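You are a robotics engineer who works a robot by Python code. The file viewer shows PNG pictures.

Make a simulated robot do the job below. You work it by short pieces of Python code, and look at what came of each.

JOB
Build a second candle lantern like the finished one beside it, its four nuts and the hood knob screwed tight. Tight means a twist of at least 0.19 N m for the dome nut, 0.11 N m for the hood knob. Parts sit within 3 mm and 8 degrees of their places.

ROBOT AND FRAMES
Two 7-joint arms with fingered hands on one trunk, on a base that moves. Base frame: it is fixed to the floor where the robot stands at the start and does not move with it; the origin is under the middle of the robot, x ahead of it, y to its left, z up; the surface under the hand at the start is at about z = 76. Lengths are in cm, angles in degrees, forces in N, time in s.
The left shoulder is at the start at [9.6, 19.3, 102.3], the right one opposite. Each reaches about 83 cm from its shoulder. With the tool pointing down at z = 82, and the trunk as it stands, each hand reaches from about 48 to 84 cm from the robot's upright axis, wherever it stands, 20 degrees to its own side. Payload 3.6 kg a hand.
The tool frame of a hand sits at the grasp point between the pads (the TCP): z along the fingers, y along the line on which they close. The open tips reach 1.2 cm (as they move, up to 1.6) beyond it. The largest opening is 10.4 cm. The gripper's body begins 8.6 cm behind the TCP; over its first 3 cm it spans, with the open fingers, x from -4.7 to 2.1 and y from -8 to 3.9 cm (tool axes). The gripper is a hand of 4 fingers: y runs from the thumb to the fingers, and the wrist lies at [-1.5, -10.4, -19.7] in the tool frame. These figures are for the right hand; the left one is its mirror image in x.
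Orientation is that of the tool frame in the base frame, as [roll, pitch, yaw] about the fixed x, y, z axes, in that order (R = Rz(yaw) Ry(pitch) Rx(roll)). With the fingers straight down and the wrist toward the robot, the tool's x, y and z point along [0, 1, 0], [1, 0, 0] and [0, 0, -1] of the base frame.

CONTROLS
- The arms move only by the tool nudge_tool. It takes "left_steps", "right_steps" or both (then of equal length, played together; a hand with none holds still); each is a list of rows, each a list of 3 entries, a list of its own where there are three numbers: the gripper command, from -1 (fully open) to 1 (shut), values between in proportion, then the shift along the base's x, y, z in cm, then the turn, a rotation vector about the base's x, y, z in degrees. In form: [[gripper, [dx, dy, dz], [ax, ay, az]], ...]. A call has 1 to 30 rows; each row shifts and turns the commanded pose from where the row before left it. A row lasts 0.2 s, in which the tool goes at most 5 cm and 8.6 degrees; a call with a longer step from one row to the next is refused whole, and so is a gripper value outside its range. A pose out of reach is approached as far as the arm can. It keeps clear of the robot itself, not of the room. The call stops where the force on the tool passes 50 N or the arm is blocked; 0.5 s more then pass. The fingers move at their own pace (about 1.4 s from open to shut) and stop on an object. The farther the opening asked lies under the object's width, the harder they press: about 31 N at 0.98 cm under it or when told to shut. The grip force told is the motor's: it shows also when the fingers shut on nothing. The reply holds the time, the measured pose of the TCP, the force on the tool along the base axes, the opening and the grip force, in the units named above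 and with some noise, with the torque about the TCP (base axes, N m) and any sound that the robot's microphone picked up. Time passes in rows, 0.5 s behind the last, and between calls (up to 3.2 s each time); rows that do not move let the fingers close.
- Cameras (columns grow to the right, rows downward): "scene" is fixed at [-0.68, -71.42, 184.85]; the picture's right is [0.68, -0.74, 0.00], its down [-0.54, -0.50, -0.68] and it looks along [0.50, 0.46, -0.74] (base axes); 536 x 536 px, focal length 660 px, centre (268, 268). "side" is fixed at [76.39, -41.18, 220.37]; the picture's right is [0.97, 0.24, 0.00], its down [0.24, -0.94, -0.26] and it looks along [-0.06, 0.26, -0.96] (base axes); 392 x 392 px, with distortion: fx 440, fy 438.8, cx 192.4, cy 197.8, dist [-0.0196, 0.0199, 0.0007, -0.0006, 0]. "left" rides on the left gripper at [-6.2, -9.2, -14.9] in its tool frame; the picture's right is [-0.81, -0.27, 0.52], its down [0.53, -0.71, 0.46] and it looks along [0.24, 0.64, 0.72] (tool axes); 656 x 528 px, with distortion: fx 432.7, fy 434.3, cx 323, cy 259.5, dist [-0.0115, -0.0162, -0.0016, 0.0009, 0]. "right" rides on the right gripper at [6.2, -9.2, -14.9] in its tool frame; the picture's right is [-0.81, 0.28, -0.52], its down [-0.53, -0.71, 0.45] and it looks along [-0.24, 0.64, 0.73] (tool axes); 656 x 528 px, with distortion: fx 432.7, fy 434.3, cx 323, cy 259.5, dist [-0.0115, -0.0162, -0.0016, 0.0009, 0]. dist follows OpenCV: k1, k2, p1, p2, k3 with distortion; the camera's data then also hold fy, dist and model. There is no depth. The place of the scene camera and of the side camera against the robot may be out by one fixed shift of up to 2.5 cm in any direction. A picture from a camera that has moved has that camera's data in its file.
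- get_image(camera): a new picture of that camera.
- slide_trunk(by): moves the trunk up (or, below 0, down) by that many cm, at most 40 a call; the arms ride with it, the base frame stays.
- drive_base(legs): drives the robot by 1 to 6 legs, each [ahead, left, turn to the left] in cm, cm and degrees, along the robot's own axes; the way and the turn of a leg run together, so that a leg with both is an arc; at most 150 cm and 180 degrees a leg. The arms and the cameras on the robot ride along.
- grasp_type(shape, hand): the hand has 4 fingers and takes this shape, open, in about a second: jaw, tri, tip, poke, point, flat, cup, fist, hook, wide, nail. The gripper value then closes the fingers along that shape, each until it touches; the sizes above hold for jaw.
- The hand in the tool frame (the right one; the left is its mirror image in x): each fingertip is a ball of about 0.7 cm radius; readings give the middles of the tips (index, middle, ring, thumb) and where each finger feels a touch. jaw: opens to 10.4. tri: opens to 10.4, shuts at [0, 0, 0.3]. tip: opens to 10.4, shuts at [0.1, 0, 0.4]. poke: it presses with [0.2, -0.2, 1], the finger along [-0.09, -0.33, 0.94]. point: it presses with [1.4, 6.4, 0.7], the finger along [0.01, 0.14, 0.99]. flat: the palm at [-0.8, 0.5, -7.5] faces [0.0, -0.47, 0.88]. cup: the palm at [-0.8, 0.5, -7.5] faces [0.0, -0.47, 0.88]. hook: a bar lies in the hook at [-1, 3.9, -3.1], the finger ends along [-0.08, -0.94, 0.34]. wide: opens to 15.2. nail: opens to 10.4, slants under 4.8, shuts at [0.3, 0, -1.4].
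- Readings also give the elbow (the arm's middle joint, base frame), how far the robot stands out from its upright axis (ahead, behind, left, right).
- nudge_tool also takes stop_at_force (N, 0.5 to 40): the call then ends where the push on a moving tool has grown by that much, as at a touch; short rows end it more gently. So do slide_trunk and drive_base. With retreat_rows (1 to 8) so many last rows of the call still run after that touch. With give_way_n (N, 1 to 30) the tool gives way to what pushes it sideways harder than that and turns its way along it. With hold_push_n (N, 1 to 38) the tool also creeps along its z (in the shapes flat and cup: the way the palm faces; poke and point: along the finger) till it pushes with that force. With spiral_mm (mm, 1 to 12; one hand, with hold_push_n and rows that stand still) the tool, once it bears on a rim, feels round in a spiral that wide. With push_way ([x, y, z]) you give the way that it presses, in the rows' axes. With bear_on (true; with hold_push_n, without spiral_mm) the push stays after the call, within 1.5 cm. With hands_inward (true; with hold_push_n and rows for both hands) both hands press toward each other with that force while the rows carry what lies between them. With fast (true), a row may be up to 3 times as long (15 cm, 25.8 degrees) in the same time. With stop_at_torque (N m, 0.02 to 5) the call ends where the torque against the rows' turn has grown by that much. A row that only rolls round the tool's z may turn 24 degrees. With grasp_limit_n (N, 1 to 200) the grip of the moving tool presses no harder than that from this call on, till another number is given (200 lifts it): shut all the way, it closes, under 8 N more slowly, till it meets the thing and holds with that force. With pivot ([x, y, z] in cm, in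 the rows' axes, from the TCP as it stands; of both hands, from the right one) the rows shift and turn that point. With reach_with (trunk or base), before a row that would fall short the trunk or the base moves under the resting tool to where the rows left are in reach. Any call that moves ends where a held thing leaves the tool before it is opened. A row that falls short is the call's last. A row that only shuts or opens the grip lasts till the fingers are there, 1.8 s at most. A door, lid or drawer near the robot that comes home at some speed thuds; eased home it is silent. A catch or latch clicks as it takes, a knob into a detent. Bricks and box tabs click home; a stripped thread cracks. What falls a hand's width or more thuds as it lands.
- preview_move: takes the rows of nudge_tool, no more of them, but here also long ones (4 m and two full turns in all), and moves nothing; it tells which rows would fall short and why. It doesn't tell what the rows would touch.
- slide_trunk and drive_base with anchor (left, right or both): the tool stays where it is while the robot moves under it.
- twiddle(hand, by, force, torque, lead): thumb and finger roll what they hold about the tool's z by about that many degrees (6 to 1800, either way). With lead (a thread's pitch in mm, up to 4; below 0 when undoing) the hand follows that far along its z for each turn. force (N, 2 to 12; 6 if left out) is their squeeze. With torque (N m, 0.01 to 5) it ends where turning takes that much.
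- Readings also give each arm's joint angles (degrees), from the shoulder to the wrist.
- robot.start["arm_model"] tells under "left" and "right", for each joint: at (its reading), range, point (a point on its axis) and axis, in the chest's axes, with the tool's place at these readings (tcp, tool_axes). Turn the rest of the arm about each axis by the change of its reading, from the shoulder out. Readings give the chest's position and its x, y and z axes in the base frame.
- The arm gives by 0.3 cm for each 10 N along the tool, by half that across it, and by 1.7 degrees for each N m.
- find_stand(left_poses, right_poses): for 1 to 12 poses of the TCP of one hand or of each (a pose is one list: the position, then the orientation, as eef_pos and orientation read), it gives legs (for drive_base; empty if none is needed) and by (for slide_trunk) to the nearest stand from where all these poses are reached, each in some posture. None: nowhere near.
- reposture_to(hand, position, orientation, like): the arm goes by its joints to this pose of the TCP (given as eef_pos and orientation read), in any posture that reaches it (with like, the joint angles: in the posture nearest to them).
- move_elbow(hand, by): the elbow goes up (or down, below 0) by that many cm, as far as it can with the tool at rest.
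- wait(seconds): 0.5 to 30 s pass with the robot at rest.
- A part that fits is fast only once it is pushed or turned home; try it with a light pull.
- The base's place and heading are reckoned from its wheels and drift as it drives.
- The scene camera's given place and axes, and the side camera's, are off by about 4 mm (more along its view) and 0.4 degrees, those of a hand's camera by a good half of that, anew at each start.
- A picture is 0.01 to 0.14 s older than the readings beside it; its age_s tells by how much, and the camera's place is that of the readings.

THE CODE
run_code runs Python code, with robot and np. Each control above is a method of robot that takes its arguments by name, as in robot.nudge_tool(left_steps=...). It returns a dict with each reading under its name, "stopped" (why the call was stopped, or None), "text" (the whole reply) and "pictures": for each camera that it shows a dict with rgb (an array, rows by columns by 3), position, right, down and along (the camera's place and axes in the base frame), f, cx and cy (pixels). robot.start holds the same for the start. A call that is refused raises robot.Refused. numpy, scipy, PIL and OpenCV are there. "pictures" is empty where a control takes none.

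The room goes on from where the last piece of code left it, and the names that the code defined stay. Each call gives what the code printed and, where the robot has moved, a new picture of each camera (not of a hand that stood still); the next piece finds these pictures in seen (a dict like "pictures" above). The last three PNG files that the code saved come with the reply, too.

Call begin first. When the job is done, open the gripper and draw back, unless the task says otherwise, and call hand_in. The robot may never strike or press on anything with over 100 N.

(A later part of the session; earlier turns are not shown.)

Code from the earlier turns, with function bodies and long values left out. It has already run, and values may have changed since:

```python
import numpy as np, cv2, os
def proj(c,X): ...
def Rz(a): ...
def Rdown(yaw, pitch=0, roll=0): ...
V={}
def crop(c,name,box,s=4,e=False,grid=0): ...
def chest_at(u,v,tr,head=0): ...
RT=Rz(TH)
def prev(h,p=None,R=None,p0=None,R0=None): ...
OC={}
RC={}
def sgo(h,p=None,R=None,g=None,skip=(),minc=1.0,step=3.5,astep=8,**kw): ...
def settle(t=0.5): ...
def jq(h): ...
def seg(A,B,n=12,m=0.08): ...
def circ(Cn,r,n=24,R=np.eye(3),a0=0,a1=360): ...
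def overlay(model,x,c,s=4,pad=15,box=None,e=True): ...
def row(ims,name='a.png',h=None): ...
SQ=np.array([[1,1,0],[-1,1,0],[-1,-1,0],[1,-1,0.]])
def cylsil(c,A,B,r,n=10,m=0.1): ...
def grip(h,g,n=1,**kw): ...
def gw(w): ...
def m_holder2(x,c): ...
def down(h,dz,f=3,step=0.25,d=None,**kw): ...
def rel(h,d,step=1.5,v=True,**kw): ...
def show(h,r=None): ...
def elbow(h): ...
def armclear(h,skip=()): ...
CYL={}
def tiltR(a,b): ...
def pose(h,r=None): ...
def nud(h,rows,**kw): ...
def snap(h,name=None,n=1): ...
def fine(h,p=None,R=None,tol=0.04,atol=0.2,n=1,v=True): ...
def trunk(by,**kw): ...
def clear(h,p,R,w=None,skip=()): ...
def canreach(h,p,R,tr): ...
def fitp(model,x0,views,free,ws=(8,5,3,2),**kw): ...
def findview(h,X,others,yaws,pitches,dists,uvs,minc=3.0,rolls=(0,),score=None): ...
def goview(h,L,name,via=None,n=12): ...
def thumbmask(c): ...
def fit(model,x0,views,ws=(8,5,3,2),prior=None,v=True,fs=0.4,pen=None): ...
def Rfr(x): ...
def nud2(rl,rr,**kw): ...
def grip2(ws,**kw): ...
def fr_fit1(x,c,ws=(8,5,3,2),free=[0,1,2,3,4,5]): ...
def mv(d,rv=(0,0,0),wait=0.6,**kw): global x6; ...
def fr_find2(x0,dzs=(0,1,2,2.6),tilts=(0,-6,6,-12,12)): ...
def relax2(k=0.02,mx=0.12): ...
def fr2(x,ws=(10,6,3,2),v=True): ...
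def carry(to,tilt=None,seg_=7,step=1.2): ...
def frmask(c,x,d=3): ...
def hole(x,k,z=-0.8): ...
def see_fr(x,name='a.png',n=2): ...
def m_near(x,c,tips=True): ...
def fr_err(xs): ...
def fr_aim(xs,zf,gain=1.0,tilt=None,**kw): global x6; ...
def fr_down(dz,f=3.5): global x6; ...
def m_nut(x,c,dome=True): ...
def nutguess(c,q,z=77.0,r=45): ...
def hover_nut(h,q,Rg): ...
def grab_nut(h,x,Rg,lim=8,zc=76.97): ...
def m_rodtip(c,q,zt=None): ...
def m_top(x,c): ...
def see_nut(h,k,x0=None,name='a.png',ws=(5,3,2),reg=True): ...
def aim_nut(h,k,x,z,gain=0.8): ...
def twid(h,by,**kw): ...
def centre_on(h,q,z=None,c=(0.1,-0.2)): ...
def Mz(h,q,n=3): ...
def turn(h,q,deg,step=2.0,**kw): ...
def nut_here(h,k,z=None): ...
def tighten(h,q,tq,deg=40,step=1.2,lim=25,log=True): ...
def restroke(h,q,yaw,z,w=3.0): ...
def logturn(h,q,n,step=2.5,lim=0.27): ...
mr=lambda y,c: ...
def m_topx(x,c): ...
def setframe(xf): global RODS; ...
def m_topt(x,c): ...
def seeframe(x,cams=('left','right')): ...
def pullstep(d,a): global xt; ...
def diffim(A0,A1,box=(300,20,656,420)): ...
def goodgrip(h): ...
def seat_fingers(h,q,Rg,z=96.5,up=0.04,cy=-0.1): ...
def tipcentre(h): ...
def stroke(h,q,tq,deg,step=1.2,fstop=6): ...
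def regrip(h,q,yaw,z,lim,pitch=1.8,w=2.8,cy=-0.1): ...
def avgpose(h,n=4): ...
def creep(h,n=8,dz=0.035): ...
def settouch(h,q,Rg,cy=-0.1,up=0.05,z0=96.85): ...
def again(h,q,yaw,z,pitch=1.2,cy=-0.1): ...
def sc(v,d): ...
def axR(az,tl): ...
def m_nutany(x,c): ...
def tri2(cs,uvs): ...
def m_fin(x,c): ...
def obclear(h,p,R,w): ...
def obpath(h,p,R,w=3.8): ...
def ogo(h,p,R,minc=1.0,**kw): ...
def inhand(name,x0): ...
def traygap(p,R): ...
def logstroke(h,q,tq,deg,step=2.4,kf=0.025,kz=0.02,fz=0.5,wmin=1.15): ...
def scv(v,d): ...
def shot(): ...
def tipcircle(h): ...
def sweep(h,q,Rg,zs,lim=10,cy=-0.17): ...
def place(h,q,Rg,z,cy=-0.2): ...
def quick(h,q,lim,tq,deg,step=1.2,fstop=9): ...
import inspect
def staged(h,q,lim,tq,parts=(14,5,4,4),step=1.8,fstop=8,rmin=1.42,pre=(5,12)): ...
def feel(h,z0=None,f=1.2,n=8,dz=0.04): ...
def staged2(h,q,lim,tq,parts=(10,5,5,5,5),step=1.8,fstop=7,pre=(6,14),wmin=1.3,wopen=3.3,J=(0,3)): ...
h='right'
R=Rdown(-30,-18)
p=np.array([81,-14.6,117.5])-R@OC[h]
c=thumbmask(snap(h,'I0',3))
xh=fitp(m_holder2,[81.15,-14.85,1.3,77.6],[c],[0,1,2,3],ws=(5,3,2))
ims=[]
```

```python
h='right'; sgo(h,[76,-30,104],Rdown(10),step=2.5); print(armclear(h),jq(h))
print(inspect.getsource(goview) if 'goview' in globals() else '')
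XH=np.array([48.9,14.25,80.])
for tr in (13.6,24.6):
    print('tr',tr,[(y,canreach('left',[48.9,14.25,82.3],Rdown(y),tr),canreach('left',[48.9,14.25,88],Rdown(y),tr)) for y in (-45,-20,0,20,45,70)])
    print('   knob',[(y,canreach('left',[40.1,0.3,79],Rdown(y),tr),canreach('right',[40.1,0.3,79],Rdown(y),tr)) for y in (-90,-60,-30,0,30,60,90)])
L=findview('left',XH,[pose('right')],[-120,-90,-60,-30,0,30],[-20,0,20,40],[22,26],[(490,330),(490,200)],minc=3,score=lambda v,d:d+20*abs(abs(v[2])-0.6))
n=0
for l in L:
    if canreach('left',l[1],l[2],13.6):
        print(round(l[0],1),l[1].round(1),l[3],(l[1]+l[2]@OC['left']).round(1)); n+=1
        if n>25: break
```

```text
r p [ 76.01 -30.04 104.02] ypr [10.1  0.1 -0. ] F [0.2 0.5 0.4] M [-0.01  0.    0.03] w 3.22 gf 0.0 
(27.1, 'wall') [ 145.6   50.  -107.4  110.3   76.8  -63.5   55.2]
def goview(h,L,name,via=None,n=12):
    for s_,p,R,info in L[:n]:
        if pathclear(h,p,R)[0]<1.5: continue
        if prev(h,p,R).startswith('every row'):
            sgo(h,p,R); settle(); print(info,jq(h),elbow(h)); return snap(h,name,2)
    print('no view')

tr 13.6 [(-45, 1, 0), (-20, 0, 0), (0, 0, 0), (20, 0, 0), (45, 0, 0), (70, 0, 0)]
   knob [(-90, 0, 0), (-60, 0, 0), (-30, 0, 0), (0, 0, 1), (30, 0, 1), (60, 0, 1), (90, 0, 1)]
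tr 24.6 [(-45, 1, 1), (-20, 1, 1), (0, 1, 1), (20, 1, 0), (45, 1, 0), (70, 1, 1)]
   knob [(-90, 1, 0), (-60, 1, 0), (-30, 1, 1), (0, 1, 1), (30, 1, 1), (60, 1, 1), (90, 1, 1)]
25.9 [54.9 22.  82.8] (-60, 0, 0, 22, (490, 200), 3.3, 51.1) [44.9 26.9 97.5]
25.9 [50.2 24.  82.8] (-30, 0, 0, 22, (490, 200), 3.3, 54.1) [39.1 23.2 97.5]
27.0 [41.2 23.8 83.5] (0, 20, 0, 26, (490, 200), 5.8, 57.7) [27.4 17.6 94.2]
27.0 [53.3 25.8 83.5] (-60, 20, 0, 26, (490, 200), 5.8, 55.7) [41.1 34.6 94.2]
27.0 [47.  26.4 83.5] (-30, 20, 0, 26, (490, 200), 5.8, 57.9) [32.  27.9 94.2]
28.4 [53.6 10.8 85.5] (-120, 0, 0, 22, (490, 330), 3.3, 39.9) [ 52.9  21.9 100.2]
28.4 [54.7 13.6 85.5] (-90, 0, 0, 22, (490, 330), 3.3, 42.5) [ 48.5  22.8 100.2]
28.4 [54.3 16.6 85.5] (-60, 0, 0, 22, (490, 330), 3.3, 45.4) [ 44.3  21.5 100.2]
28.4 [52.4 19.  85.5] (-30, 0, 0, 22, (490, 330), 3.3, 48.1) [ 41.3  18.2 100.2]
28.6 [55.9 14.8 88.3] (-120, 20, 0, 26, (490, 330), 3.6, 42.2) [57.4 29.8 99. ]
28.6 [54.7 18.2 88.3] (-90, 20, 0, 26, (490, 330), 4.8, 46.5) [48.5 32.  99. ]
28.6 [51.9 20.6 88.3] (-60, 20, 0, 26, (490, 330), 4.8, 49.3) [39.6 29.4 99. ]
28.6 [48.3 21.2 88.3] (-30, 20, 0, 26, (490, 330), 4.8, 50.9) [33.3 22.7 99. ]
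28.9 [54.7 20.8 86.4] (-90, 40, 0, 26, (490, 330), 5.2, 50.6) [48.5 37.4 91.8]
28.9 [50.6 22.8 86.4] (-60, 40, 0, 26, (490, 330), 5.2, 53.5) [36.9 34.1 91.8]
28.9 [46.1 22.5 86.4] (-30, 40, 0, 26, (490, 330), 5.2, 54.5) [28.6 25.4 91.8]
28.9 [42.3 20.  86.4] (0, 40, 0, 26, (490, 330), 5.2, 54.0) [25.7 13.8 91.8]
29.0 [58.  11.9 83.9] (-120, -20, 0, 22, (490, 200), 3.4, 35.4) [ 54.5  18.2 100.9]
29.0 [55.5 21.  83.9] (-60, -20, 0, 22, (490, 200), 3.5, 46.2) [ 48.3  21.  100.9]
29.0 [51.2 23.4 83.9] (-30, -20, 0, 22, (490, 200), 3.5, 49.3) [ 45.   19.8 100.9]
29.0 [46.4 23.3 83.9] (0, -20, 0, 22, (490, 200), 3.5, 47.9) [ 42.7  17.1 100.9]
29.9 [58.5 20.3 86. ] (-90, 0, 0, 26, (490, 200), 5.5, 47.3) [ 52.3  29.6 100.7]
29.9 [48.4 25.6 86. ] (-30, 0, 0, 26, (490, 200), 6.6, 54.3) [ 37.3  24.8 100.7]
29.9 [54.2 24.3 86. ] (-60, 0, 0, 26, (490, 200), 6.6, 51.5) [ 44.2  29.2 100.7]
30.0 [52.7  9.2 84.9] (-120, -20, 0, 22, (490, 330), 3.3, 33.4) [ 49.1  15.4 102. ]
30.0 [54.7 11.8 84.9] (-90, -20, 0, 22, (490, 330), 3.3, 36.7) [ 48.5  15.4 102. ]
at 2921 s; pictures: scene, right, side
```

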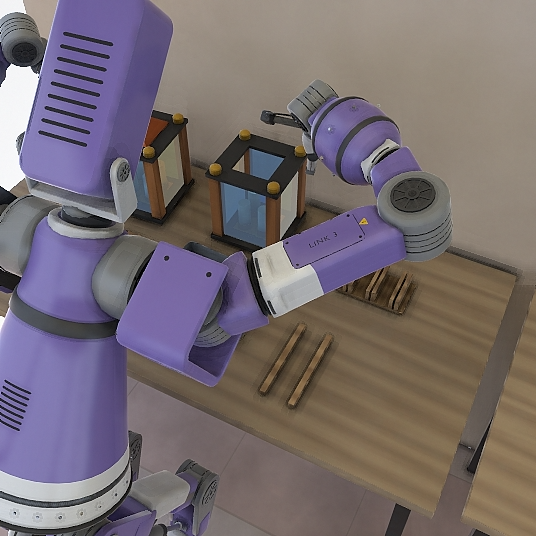

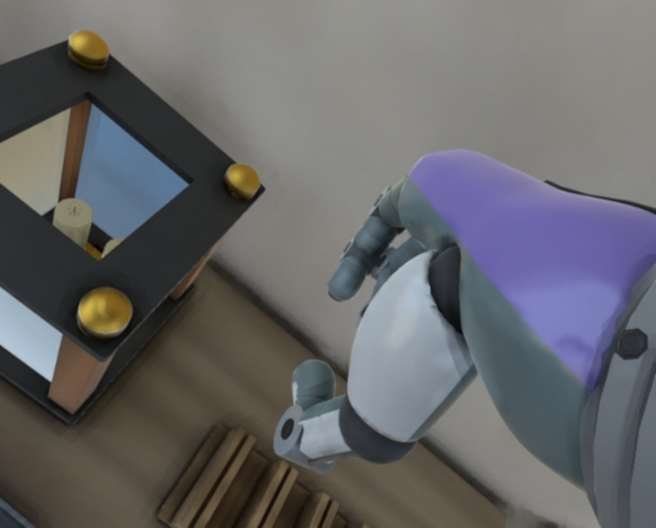

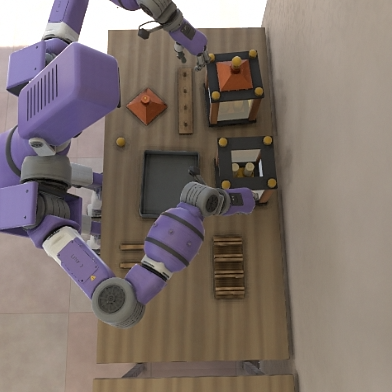

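```python
s1=lambda x,y:(340+(x-660)/3,299+y/3)
print('stud',tri2([V['H1'],V['S1']],[(68,111),s1(954,312)]))
print('chim',tri2([V['H1'],V['S1']],[(66,123),s1(966,320)]))
print('corner',tri2([V['H1'],V['S1']],[(141,318),s1(933,90)]), tri2([V['H1'],V['S1']],[(180,160),s1(757,464)]))
def m_hood(x,c):
    # u,v,z0,yaw,ta,tb, hw,h1,hp,rc,h2,rs,h3
    xr=c.get('xref',x); g=x[6:13] if len(x)>6 else HG; gr=xr[6:13] if len(xr)>6 else HG
    hw,h1,hp,rc,h2,rs,h3=g; R=tiltR(x[4],x[5])@Rz(x[3]); C=np.array(x[:3]); Rr=tiltR(xr[4],xr[5])@Rz(xr[3]); cl=Rr.T@(np.array(c['position'])-np.array(xr[:3])); out=[]
    vis=[]
    for i in range(4):
        n=(SQ[i]+SQ[(i+1)%4])/2; nn=n*gr[1]+np.array([0,0,gr[0]-gr[2]]); vis.append((cl-n*gr[0])@nn/np.linalg.norm(nn)>1.0)
    az=np.degrees(np.arctan2(cl[1],cl[0]))
    for i in range(4):
        A,B=SQ[i],SQ[(i+1)%4]; n=(A+B)/2
        if vis[i] and (cl@n>-gr[0]*0.5 or cl[2]>1.6*np.linalg.norm(cl[:2])): out.append((seg(C+R@(A*hw),C+R@(B*hw),14,0.05),'edge','rgb'))
        if (vis[i] or vis[i-1]) and cl[:2]@A[:2]>-0.9*np.linalg.norm(cl[:2]): out.append((seg(C+R@(A*hw),C+R@(A*hp+[0,0,h1]),10,0.08),'edge','rgb'))
    out.append((circ(C+R[:,2]*h2,rc,12,R,az+105,az+255),'edge','rgb')); out.append((circ(C+R[:,2]*h2,rc,10,R,az-70,az+70),'edge','rgb'))
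    for s_ in cylsil(c,C+R[:,2]*(h1+0.6),C+R[:,2]*h2,rc,4,0.1): out.append((s_,'edge','rgb'))
    if not c.get('nostud'):
        for s_ in cylsil(c,C+R[:,2]*h2,C+R[:,2]*h3,rs,3,0.2): out.append((s_,'edge','rgb'))
        out.append((circ(C+R[:,2]*h3,rs,5,R,az+120,az+240),'edge','rgb'))
    return out
```

```text
stud [48.96 14.43 82.82]
chim [48.96 14.44 82.12]
corner [48.8   7.14 76.78] [56.15 14.18 77.  ]
at 2921 s; pictures: none, as the robot has not moved
```

```python
x0=[48.93,14.35,76.85,44,0,0,5.15,3.2,1.6,1.5,5.25,0.3,5.95]
cs=[V['H0'],V['H1'],V['S1']]
XHD=fitp(m_hood,x0,cs,[0,1,2,3,6,7,8,9,10,11,12],ws=(8,5,3,2))
row([overlay(m_hood,XHD,c,3,pad=12) for c in cs],'a.png')
```

```text
fit [49.03 14.24 76.89 43.76  5.19  1.51  3.58  1.46  5.42  0.29  6.14] inliers ['68/74', '69/79', '53/70'] med 0.3
at 2921 s; pictures: a.png
```

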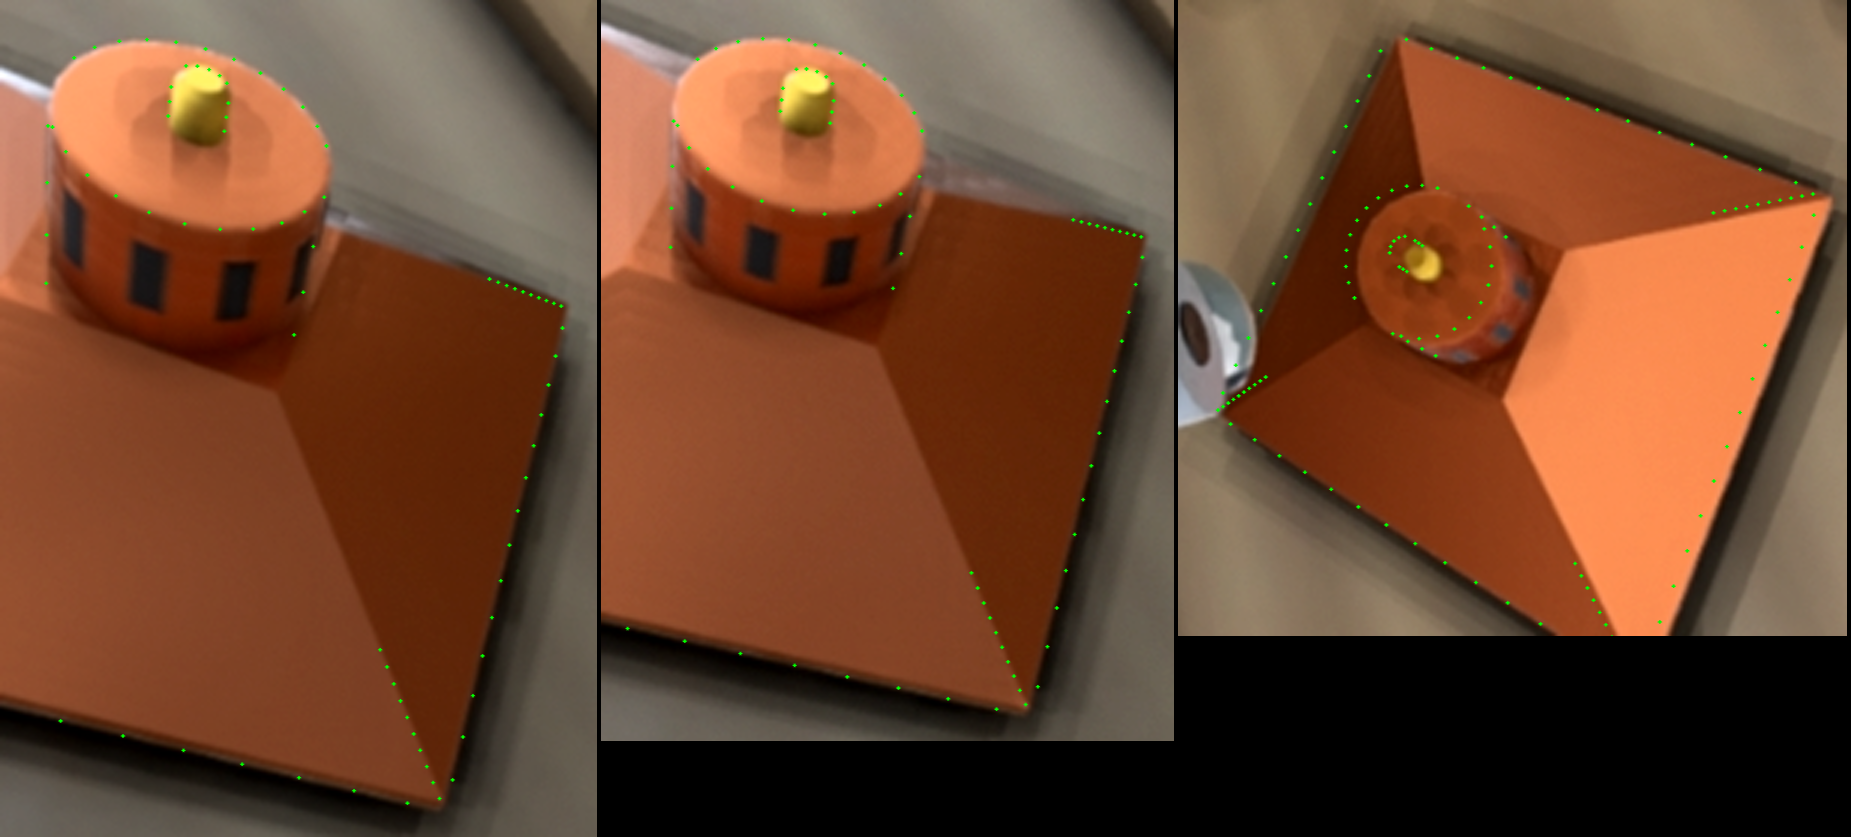

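```python
for tr in (13.6,19,24.6):
    ch=chest_at(20.56,-14.63,tr); print('tr',tr,(RT.T@ch[0]).round(1))
    print('  pick',[(z,canreach('left',[48.9,14.25,z],Rdown(-46),tr)) for z in (82,85,88,92)])
    print('  mid',[(p,canreach('left',p,Rdown(-46),tr)) for p in ([53,10,86],[57,6,90],[61,0,96],[64,-5,102],[70,-10,104])])
    print('  place',[(y,canreach('left',[81.1,-14.85,100.3],Rdown(y),tr),canreach('left',[81.1,-14.85,104],Rdown(y),tr)) for y in (1.3,-88.7)])
    print('  knob place L',[(y,canreach('left',[81.1,-14.85,104],Rdown(y),tr)) for y in (30,0,-30,-60)],'R',[(y,canreach('right',[81.1,-14.85,104],Rdown(y),tr)) for y in (60,30,0,-30)])
```

```text
tr 13.6 [ 25.7 -14.6 116.5]
  pick [(82, 1), (85, 1), (88, 0), (92, 0)]
  mid [([53, 10, 86], 1), ([57, 6, 90], 1), ([61, 0, 96], 1), ([64, -5, 102], 1), ([70, -10, 104], 1)]
  place [(1.3, 1, 1), (-88.7, 1, 1)]
  knob place L [(30, 1), (0, 1), (-30, 1), (-60, 1)] R [(60, 1), (30, 1), (0, 1), (-30, 1)]
tr 19 [ 24.5 -14.6 121.8]
  pick [(82, 1), (85, 1), (88, 1), (92, 1)]
  mid [([53, 10, 86], 1), ([57, 6, 90], 1), ([61, 0, 96], 1), ([64, -5, 102], 1), ([70, -10, 104], 1)]
  place [(1.3, 1, 1), (-88.7, 1, 1)]
  knob place L [(30, 1), (0, 1), (-30, 1), (-60, 1)] R [(60, 1), (30, 1), (0, 1), (-30, 1)]
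tr 24.6 [ 23.1 -14.6 127.4]
  pick [(82, 1), (85, 1), (88, 1), (92, 1)]
  mid [([53, 10, 86], 1), ([57, 6, 90], 1), ([61, 0, 96], 1), ([64, -5, 102], 1), ([70, -10, 104], 1)]
  place [(1.3, 1, 1), (-88.7, 1, 1)]
  knob place L [(30, 1), (0, 1), (-30, 1), (-60, 1)] R [(60, 1), (30, 1), (0, 1), (-30, 1)]
at 2921 s; pictures: none, as the robot has not moved
```

```python
trunk(10); show('left'); show('right')
h='left'; print(jq(h),elbow(h))
sgo(h,[60,14,102],Rdown(-46)); print(jq(h),elbow(h),armclear(h))
sgo(h,[50,14.3,90],Rdown(-46)); print(jq(h),elbow(h),armclear(h))
nud(h,[[gw(4.8),[0,0,0],[0,0,0]]]*4); show(h)
```

```text
trunk None [25.85, -8.12, 126.59]
l p [ 64.98  11.96 117.72] ypr [-24.9   0.2   0. ] F [-1.1 -0.2 -0.1] M [0.02 0.01 0.02] w 3.03 gf 0.0 
r p [ 76.06 -30.05 113.83] ypr [10.   0.1  0.2] F [-0.   0.2 -0.9] M [-0.03  0.02  0.  ] w 3.22 gf 0.1 
[ 91.3  73.3 -47.2 117.7  86.8 -80.3  17.7] [ 35.55  33.55 124.96]
l p [ 59.9   14.12 102.12] ypr [-45.9   0.    0.1] F [-0.2  0.1 -0.2] M [ 0.02 -0.01 -0.03] w 3.03 gf 0.0 
[ 67.3  88.5 -56.5 121.5  95.7 -48.4 -17.6] [ 27.98  35.41 125.  ] (27.5, 'fin')
l p [49.97 14.27 90.04] ypr [-45.9   0.   -0.1] F [0.  0.  0.6] M [0.01 0.01 0.01] w 3.03 gf 0.1 
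[ 50.6  97.1 -73.3 129.4  76.6 -18.8 -13.7] [ 24.63  35.72 127.29] (27.8, 'fin')
l p [49.96 14.25 90.07] ypr [-45.9  -0.   -0.1] F [-0.1  0.2  0.1] M [ 0.01 -0.02 -0.01] w 4.71 gf 0.1
at 2927 s; pictures: scene, right, left, side
```

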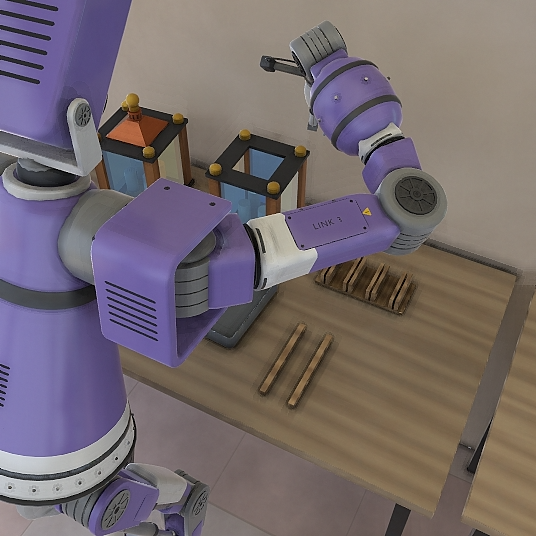

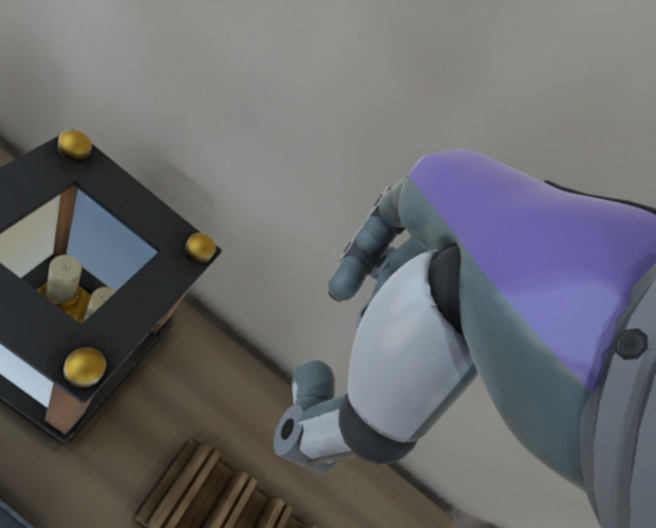

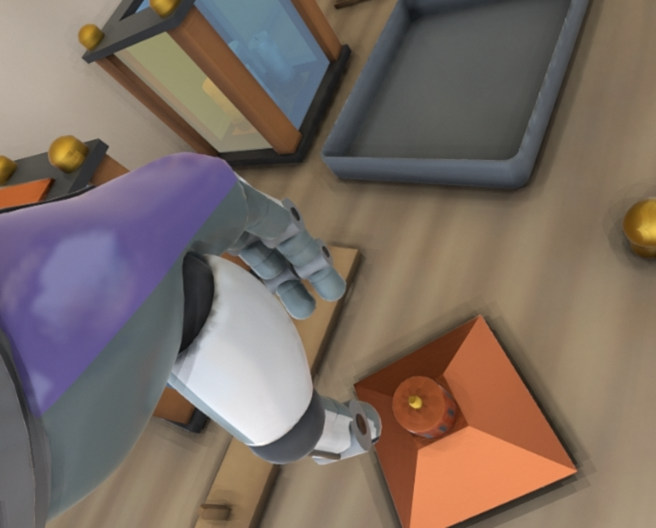

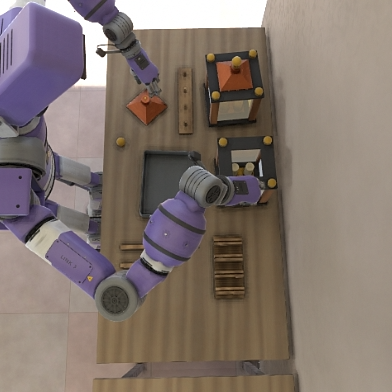

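```python
a=snap(h,'J0',2)
sgo(h,[54,18,86.5],Rdown(-52),minc=1.5); settle(); b=snap(h,'J1',2); print(jq(h))
XHD=np.array([48.95,14.3,76.9,43.8,0,0,5.19,3.55,1.55,1.46,5.42,0.29,6.14])
XHD=fitp(m_hood,XHD,[a,b],[0,1,2,3,6,7,8,9,10,11,12],ws=(8,5,3,2))
row([overlay(m_hood,XHD,c,3,pad=12) for c in (a,b)],'a.png')
```

```text
l p [54.02 18.   86.52] ypr [-52.1  -0.   -0. ] F [-0.   0.9 -0.5] M [ 0.03 -0.01 -0.03] w 4.71 gf 0.2 
[ 50.7  88.5 -70.6 111.4 107.9 -25.3 -52.6]
fit [48.77 14.48 77.21 43.82  5.1   2.01  2.81  1.47  5.11  0.29  5.73] inliers ['110/118', '112/116'] med 0.25
at 2928 s; pictures: scene, left, side, a.png
```

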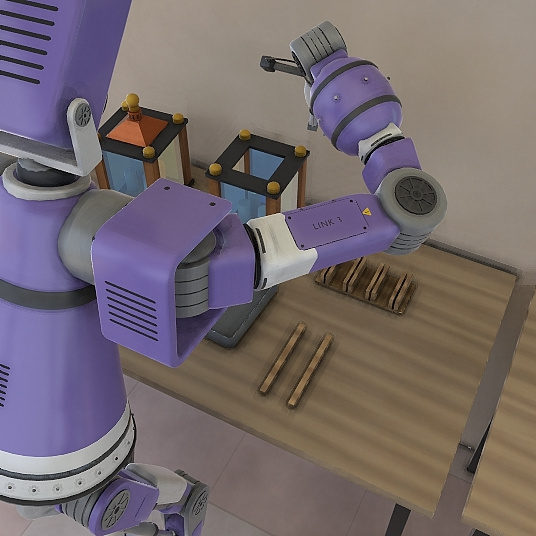

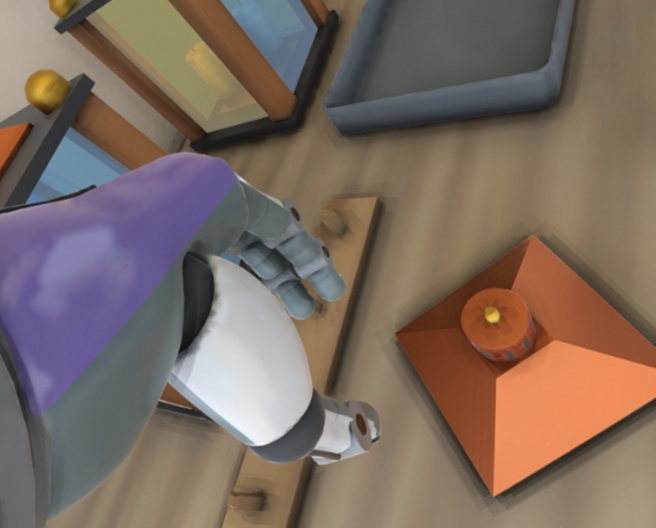

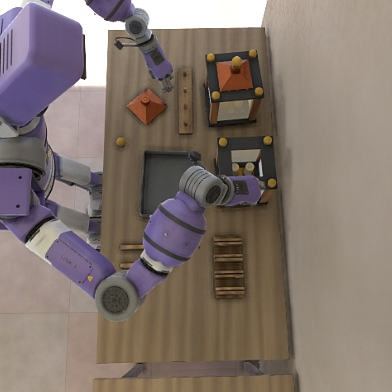

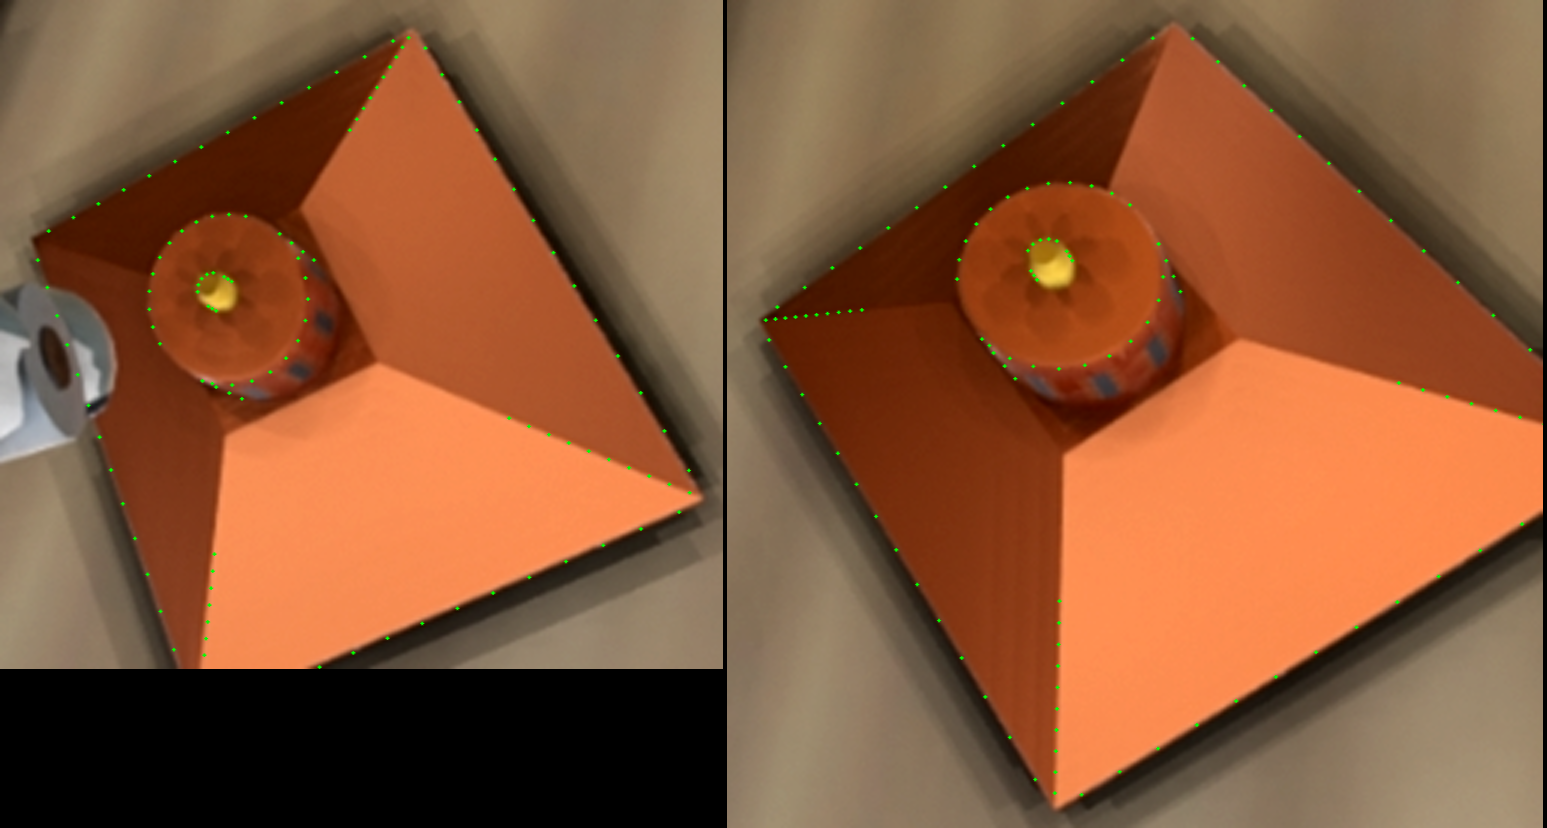

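```python
HG=np.array([5.17,3.5,1.55,1.47,5.3,0.29,6.0])
xh=fitp(m_hood,[48.85,14.42,77.0,43.8,0,0],[a,b],[0,1,3],ws=(4,3,2))
Rg=Rdown(xh[3]-90); t=np.r_[xh[:2],81.8]-np.r_[(Rg@np.array([0,-0.15,0]))[:2],0]
sgo(h,t+[0,0,4.2],Rg,minc=0.0,step=2); down(h,4.0,f=2.5,step=0.4); fine(h,t,Rg); print(jq(h))
grip(h,1.0,grasp_limit_n=6); r=settle(1.0); show(h); print(tipcircle(h),[r['left_fingertips'][j] for j in (0,1,3)])
```

```text
fit [48.78 14.48 43.75] inliers ['88/109', '88/116'] med 0.44
l p [48.93 14.4  86.02] ypr [-46.3  -0.    0.1] F [0.5 0.3 0.4] M [-0.01  0.01 -0.02] w 4.71 gf 0.0 
l p [48.93 14.37 82.03] ypr [-46.4  -0.1   0.1] F [-0.2  0.1  0.1] M [ 0.02 -0.04 -0.02] w 4.71 gf 0.1 
l p [48.89 14.37 81.8 ] ypr [-46.3  -0.    0.1] F [-1.1 -0.5  0.5] M [-0.03 -0.03 -0.02] w 4.71 gf 0.0 
[ 43.   87.2 -77.3 118.9  59.5 -10.9  -5.6]
l p [48.89 14.37 81.8 ] ypr [-46.3  -0.    0.1] F [-0.3  0.2  0.3] M [0.06 0.03 0.01] w 2.51 gf 6.2 touch [[-0.64, 1.46, 0.4], [0.58, 1.59, 0.43], None, [0.06, -1.25, 0.27]]
(array([0.03, 0.13]), np.float64(2.04313009277996)) [[-0.92, 1.94, 0.38], [0.86, 2.0, 0.42], [-0.03, -1.91, 0.28]]
at 2935 s; pictures: scene, left, side
```

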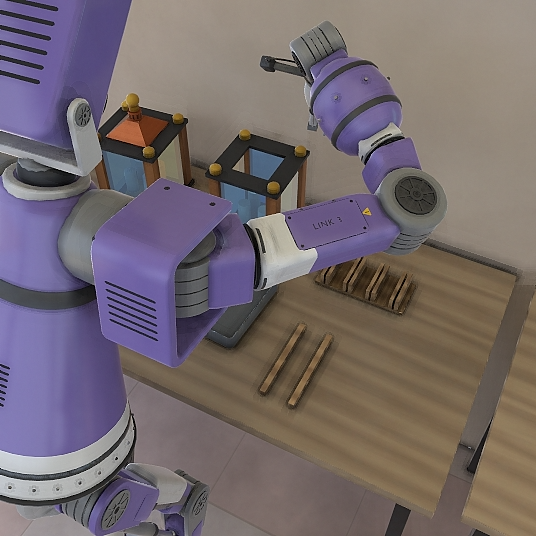

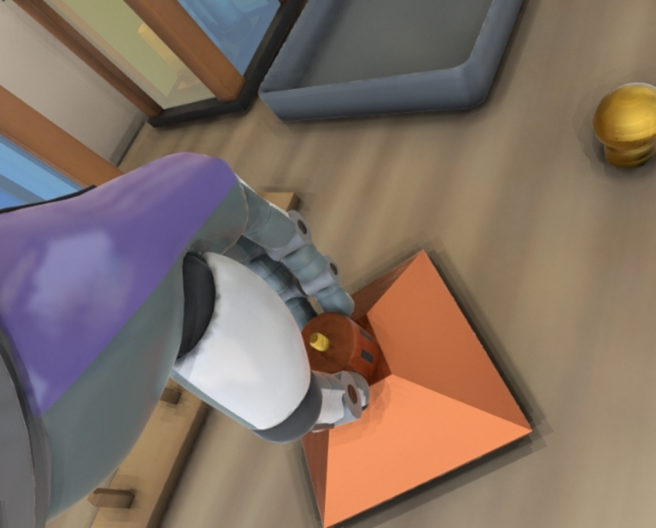

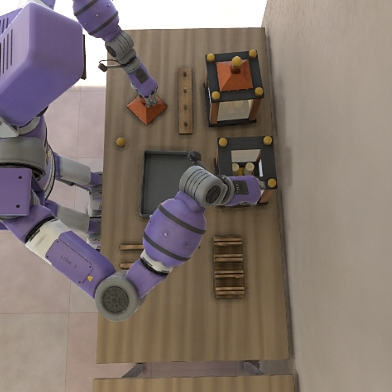

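```python
grip(h,1.0,grasp_limit_n=14); r=settle(1.0); show(h)
def handmask(c):
    m=np.zeros(c['rgb'].shape[:2],np.uint8)
    poly=np.array([(0,140),(225,145),(300,200),(342,262),(360,312),(345,318),(318,312),(308,325),(312,368),(365,368),(378,395),(365,425),(300,445),(250,440),(170,390),(60,480),(0,528)])
    if c['h']=='right': poly[:,0]=646-poly[:,0]
    cv2.fillPoly(m,[poly],1); c['mask']=m>0; return c
def see_hood(h,x0,cams,free=(0,1,2,3,4,5),name='a.png',prior=(1,1,.3,5,3,3),ws=(6,4,3,2)):
    cs=[handmask(snap(c,None,2)) if c==h else thumbmask(snap(c,None,2)) for c in cams]
    x=fitp(m_hood,x0,cs,list(free),ws=ws,prior=[prior[i] for i in free])
    if name: row([overlay(m_hood,x,c,3,pad=12) for c in cs],name)
    return x,cs
x1,_=see_hood(h,xh,['left'],free=(0,1,3),name=None); p1,R1=pose(h)
for i in range(2):
    rel(h,[0,0,0.8],v=False)
r=settle(1.0); show(h)
x2,_=see_hood(h,x1+np.r_[pose(h)[0]-p1,0,0,0],['left'])
print(pose(h)[1].T@(x2[:3]-pose(h)[0]), R1.T@(x1[:3]-p1))
```

```text
l p [48.89 14.37 81.8 ] ypr [-46.3  -0.    0.1] F [-0.6 -0.1 -0.2] M [0.03 0.02 0.  ] w 2.36 gf 14.0 touch [[-0.71, 1.35, 0.44], [0.7, 1.46, 0.31], None, [-0.02, -1.37, 0.28]]
fit [48.91 14.31 43.56] inliers ['55/67'] med 0.23
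l p [48.87 14.39 83.44] ypr [-46.4  -0.1   0.1] F [-0.1  0.2 -1.4] M [-0.01 -0.02  0.02] w 2.34 gf 14.1 touch [[-0.69, 1.39, 0.38], [0.71, 1.5, 0.29], None, [0.16, -1.33, 0.32]]
fit [48.99 14.3  78.42 42.79 -0.64  0.29] inliers ['68/78'] med 0.2
[0.01 0.16 5.02] [-0.03  0.06  4.8 ]
at 2939 s; pictures: scene, left, side, a.png
```

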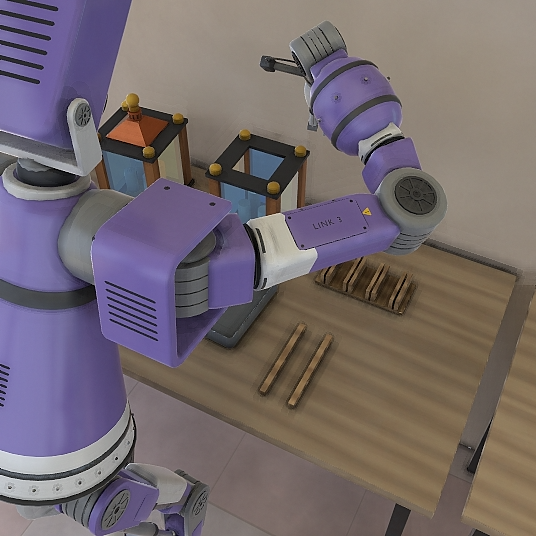

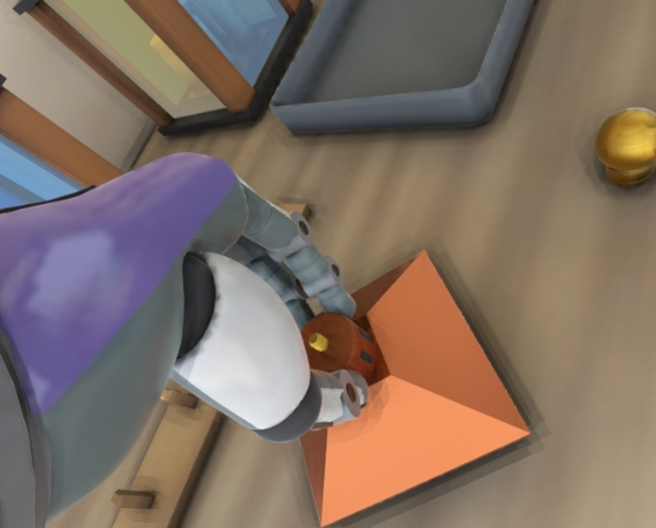

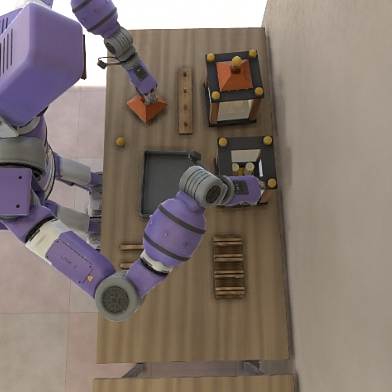

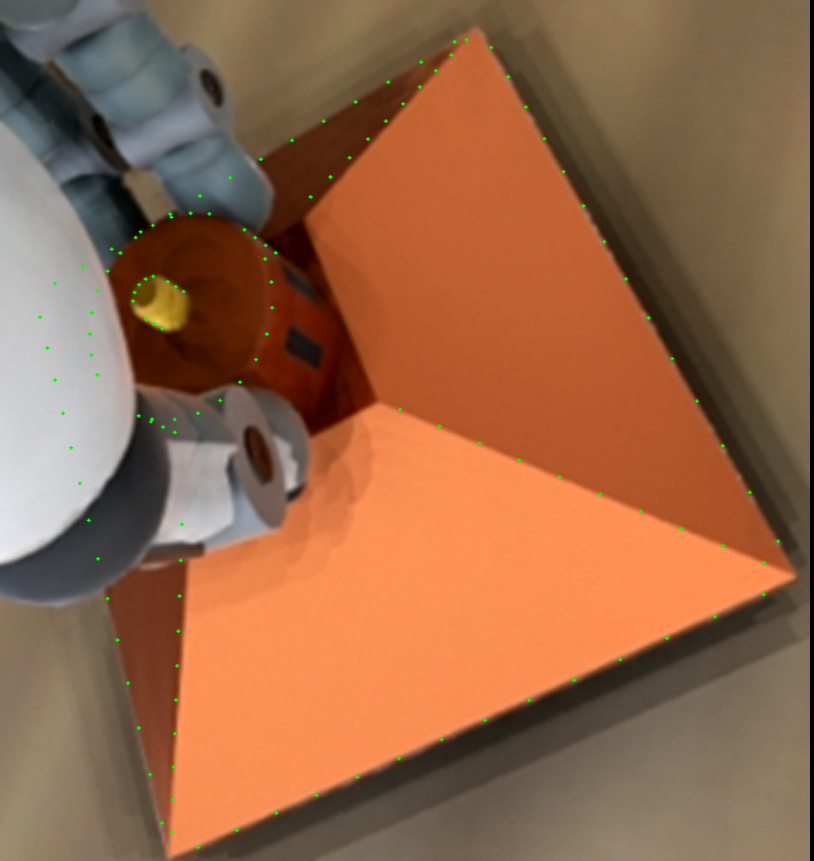

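```python
for k in ('hood0','hood1','hood2','hood3'): CYL.pop(k,None)
HB=np.array([0.0,0.12,4.9])
sgo(h,[50,12,88],Rdown(-46),step=1.5); print(jq(h))
sgo(h,[56,0,98],Rdown(-25),step=2,astep=4); print(jq(h),elbow(h))
pl=(np.array([81.1,-14.85,100.4]),Rdown(1.3)); pl2=(np.array([81.1,-14.85,104.5]),Rdown(1.3)); pl3=(np.array([64,-14,104.5]),Rdown(1.3))
L=findview('right',[81.1,-14.85,96],[pl,pl2,pl3],[0,15,30,45,60,75,90],[10,25,40,55],[24,28,32],[(150,200),(200,130),(150,300)],minc=3,score=lambda v,d:0.3*d+40*abs(abs(v[2])-0.3))
n=0
for l in L:
    if canreach('right',l[1],l[2],23.6):
        print(round(l[0],1),l[1].round(1),l[3],(l[1]+l[2]@OC['right']).round(1)); n+=1
        if n>14: break
```

```text
l p [49.97 11.97 87.99] ypr [-46.    0.   -0.1] F [-0.7 -1.1 -2.3] M [0.   0.01 0.02] w 2.34 gf 14.1 touch [[-0.73, 1.41, 0.36], [0.62, 1.47, 0.31], None, [0.1, -1.34, 0.34]]
[ 46.8  91.9 -72.1 129.2  60.4 -19.4   0.6]
l p [56.05 -0.01 97.99] ypr [-25.   -0.   -0.1] F [-0.8  0.  -1.1] M [0.03 0.01 0.  ] w 2.34 gf 14.0 touch [[-0.71, 1.39, 0.38], [0.71, 1.52, 0.31], None, [0.07, -1.2, 0.31]]
[ 65.9  67.7 -66.1 143.3  40.9 -67.8  51.7] [ 35.72  32.49 117.58]
8.9 [ 75.9 -29.3  95.1] (30, 25, 0, 28, (200, 130), 3.8, 11.2) [ 60.2 -31.3 104.7]
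8.9 [ 79.8 -30.2  95.1] (45, 25, 0, 28, (200, 130), 4.0, 10.9) [ 65.1 -36.1 104.7]
8.9 [ 83.8 -30.   95.1] (60, 25, 0, 28, (200, 130), 3.5, 10.2) [ 71.2 -39.5 104.7]
10.1 [ 65.6 -25.3  96.4] (0, 25, 0, 32, (200, 130), 4.5, 7.2) [ 51.  -19.2 106. ]
10.1 [ 72.9 -31.7  96.4] (30, 25, 0, 32, (200, 130), 6.4, 12.2) [ 57.2 -33.6 106. ]
10.1 [ 77.5 -33.2  96.4] (45, 25, 0, 32, (200, 130), 7.3, 14.1) [ 62.9 -39.2 106. ]
10.1 [ 82.4 -33.5  96.4] (60, 25, 0, 32, (200, 130), 7.1, 13.6) [ 69.8 -43.1 106. ]
10.1 [ 68.8 -29.   96.4] (15, 25, 0, 32, (200, 130), 4.6, 10.9) [ 53.1 -26.8 106. ]
10.8 [ 73.7 -27.3  97.2] (15, 40, 0, 28, (150, 200), 3.3, 9.6) [ 56.1 -25.6 102.7]
10.8 [ 77.2 -28.8  97.2] (30, 40, 0, 28, (150, 200), 4.5, 10.8) [ 59.8 -31.7 102.7]
10.8 [ 81.  -29.3  97.2] (45, 40, 0, 28, (150, 200), 4.6, 10.3) [ 64.9 -36.7 102.7]
10.8 [ 84.7 -28.9  97.2] (60, 40, 0, 28, (150, 200), 4.0, 9.5) [ 71.1 -40.1 102.7]
12.0 [ 70.2 -28.8  98.1] (15, 40, 0, 32, (150, 200), 5.4, 10.0) [ 52.6 -27.2 103.6]
12.0 [ 74.2 -31.2  98.1] (30, 40, 0, 32, (150, 200), 6.8, 11.4) [ 56.7 -34.1 103.6]
12.0 [ 78.6 -32.4  98.1] (45, 40, 0, 32, (150, 200), 7.7, 13.5) [ 62.6 -39.8 103.6]
at 2943 s; pictures: scene, left, side
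```

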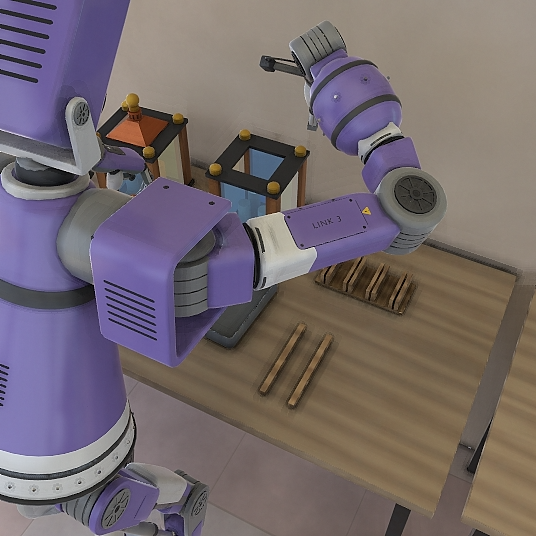

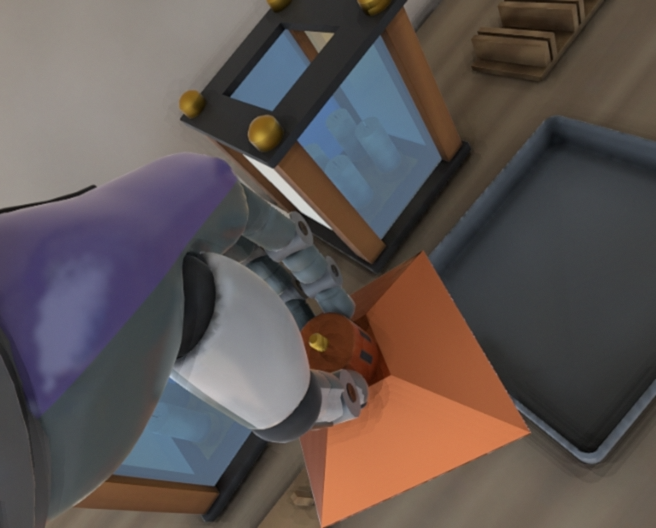

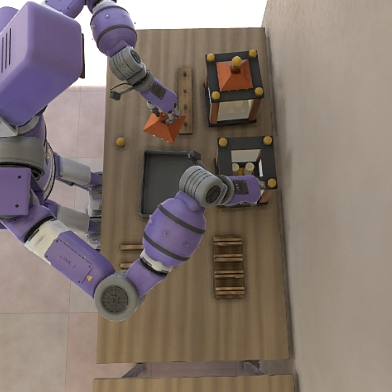

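```python
sgo('right',[78.6,-33,104],Rdown(45,30)); sgo('right',[78.6,-32.4,98.1],Rdown(45,40),step=2); print(jq('right'),armclear('right'),elbow('right'))
h='left'; sgo(h,[64,-6,104.5],Rdown(-12),step=2,astep=4); print(jq(h),elbow(h),armclear(h))
sgo(h,[74,-12,111],Rdown(1.3),step=2,astep=4); print(jq(h),elbow(h),armclear(h))
```

```text
r p [ 78.59 -33.   104.  ] ypr [45. 30. -0.] F [-0.2  0.9  0.4] M [-0.02 -0.01 -0.02] w 3.22 gf 0.0 
r p [ 78.64 -32.4   98.08] ypr [44.9 40.  -0. ] F [ 0.1 -0.1  1. ] M [-0.01 -0.03 -0.03] w 3.22 gf 0.1 
[ 50.9  51.9 -42.1  89.2 121.8 -22.6 -66.1] (24.2, 'rack') [ 37.91 -57.51 109.67]
l p [ 63.97  -6.   104.5 ] ypr [-12.  -0.   0.] F [-0.3  0.3 -2. ] M [0.02 0.   0.  ] w 2.23 gf 14.7 touch [[-0.71, 1.44, 0.45], [0.59, 1.53, 0.36], None, [-0.04, -1.32, 0.31]]
[ 81.4  44.2 -63.4 130.9  46.  -91.8  62.5] [ 46.76  24.6  116.14] (23.7, 'fin')
l p [ 74.03 -11.96 110.97] ypr [1.3 0.1 0.1] F [-0.5 -0.2 -1.3] M [-0.    0.02  0.02] w 2.23 gf 14.4 touch [[-0.72, 1.44, 0.39], [0.61, 1.45, 0.45], None, [0.03, -1.27, 0.35]]
[  94.3   23.1  -63.7  102.9   44.5 -100.2   65.5] [ 53.26  14.57 119.87] (21.6, 'finknob')
at 2949 s; pictures: scene, right, left, side
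```

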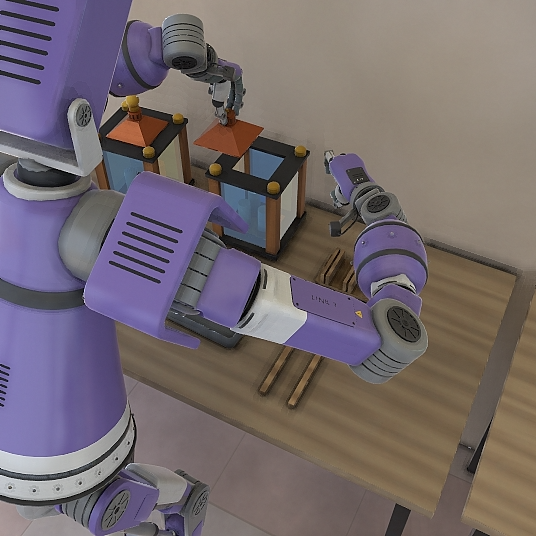

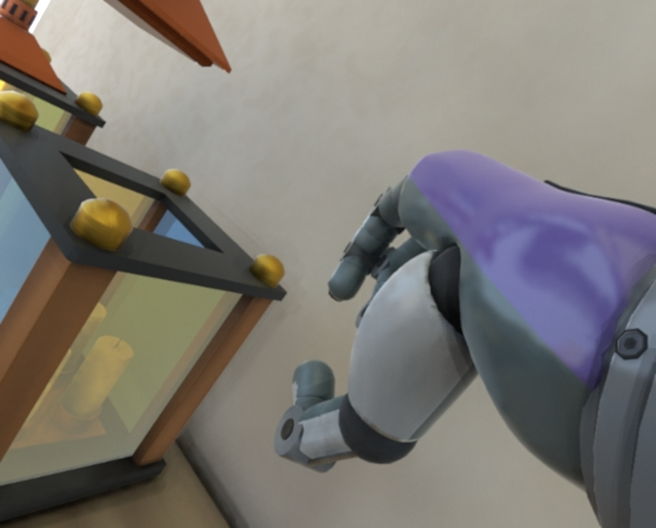

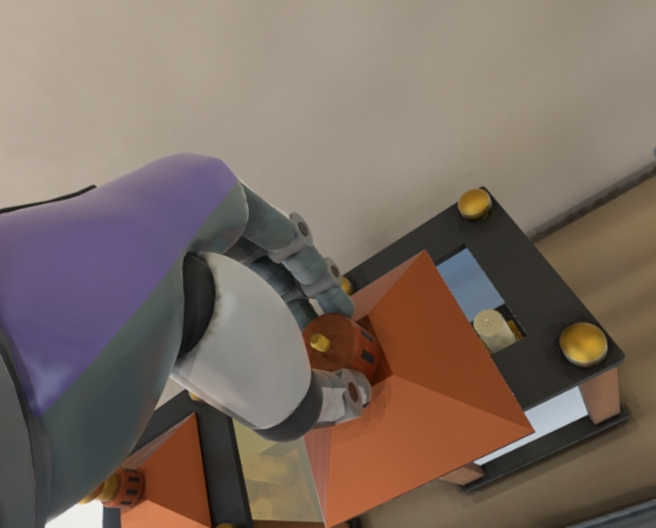

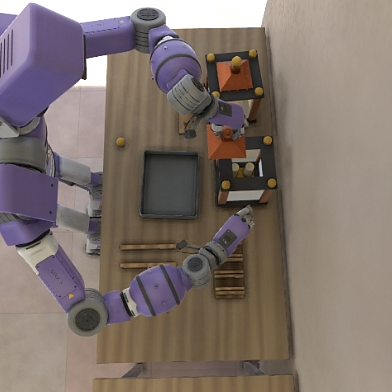

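```python
h='left'; sgo(h,[81.0,-14.85,105],Rdown(1.8),step=1.5,astep=4); print(jq(h),elbow(h),armclear(h))
sgo(h,[81.0,-14.85,102.8],Rdown(1.8),step=0.8); settle()
p,R=pose(h); x0=np.r_[p+R@HB,1.3,0,0]
def maskhood(c,x):
    R=tiltR(x[4],x[5])@Rz(x[3]); P=np.vstack([x[:3]+SQ@R.T*5.35,x[:3]+(SQ*5.3+[0,0,-0.4])@R.T,x[:3]+(SQ*4.6+[0,0,-1.1])@R.T,x[:3]+(SQ*1.7+[0,0,3.6])@R.T]); m=np.zeros(c['rgb'].shape[:2],np.uint8)
    cv2.fillConvexPoly(m,cv2.convexHull(proj(c,P).round().astype(np.int32)),1); d=dict(c); d['mask']=c['mask']|(cv2.dilate(m,np.ones((5,5)))>0); return d
def both(x0,name='a.png'):
    x,cs=see_hood('left',x0,['left','right'],name=None); ds=[maskhood(c,x) for c in cs]
    f=fit(m_topx,[81.1,-14.85,95.25,1.3],ds,ws=(6,4,3,2),prior=[1,1,.3,3])
    print('hood-frame',(x[:3]-f[:3]).round(2),'yaw',(x[3]-f[3]).round(2),'tilt',x[4:6].round(1))
    mm=lambda y,c:m_hood(y,c)+m_topx(f,c)
    row([overlay(mm,x,c,2,pad=12) for c in cs],name); return x,f,cs
xh,f,cs=both(x0)
```

```text
l p [ 80.96 -14.82 105.01] ypr [ 1.8  0.1 -0. ] F [-0.3 -0.6 -1.5] M [ 0.    0.   -0.01] w 2.24 gf 13.9 touch [[-0.67, 1.41, 0.42], [0.71, 1.43, 0.42], None, [-0.05, -1.29, 0.3]]
[ 92.6  14.9 -68.2  82.   39.1 -86.6  60.3] [ 54.44   9.7  118.47] (19.9, 'finknob')
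l p [ 81.   -14.85 102.79] ypr [ 1.8  0.1 -0. ] F [ 0.   0.5 -1.1] M [ 0.01  0.02 -0.01] w 2.24 gf 13.7 touch [[-0.75, 1.35, 0.39], [0.74, 1.44, 0.42], None, [0.02, -1.3, 0.23]]
fit [ 81.02 -14.8   97.82   0.32  -0.36   0.35] inliers ['64/74', '63/78'] med 0.24
fit [ 81.04 -14.78  95.4    1.43] inliers ['19/31', '54/57'] med 0.34
hood-frame [-0.02 -0.01  2.42] yaw -1.11 tilt [-0.4  0.4]
at 2953 s; pictures: scene, left, side, a.png
```

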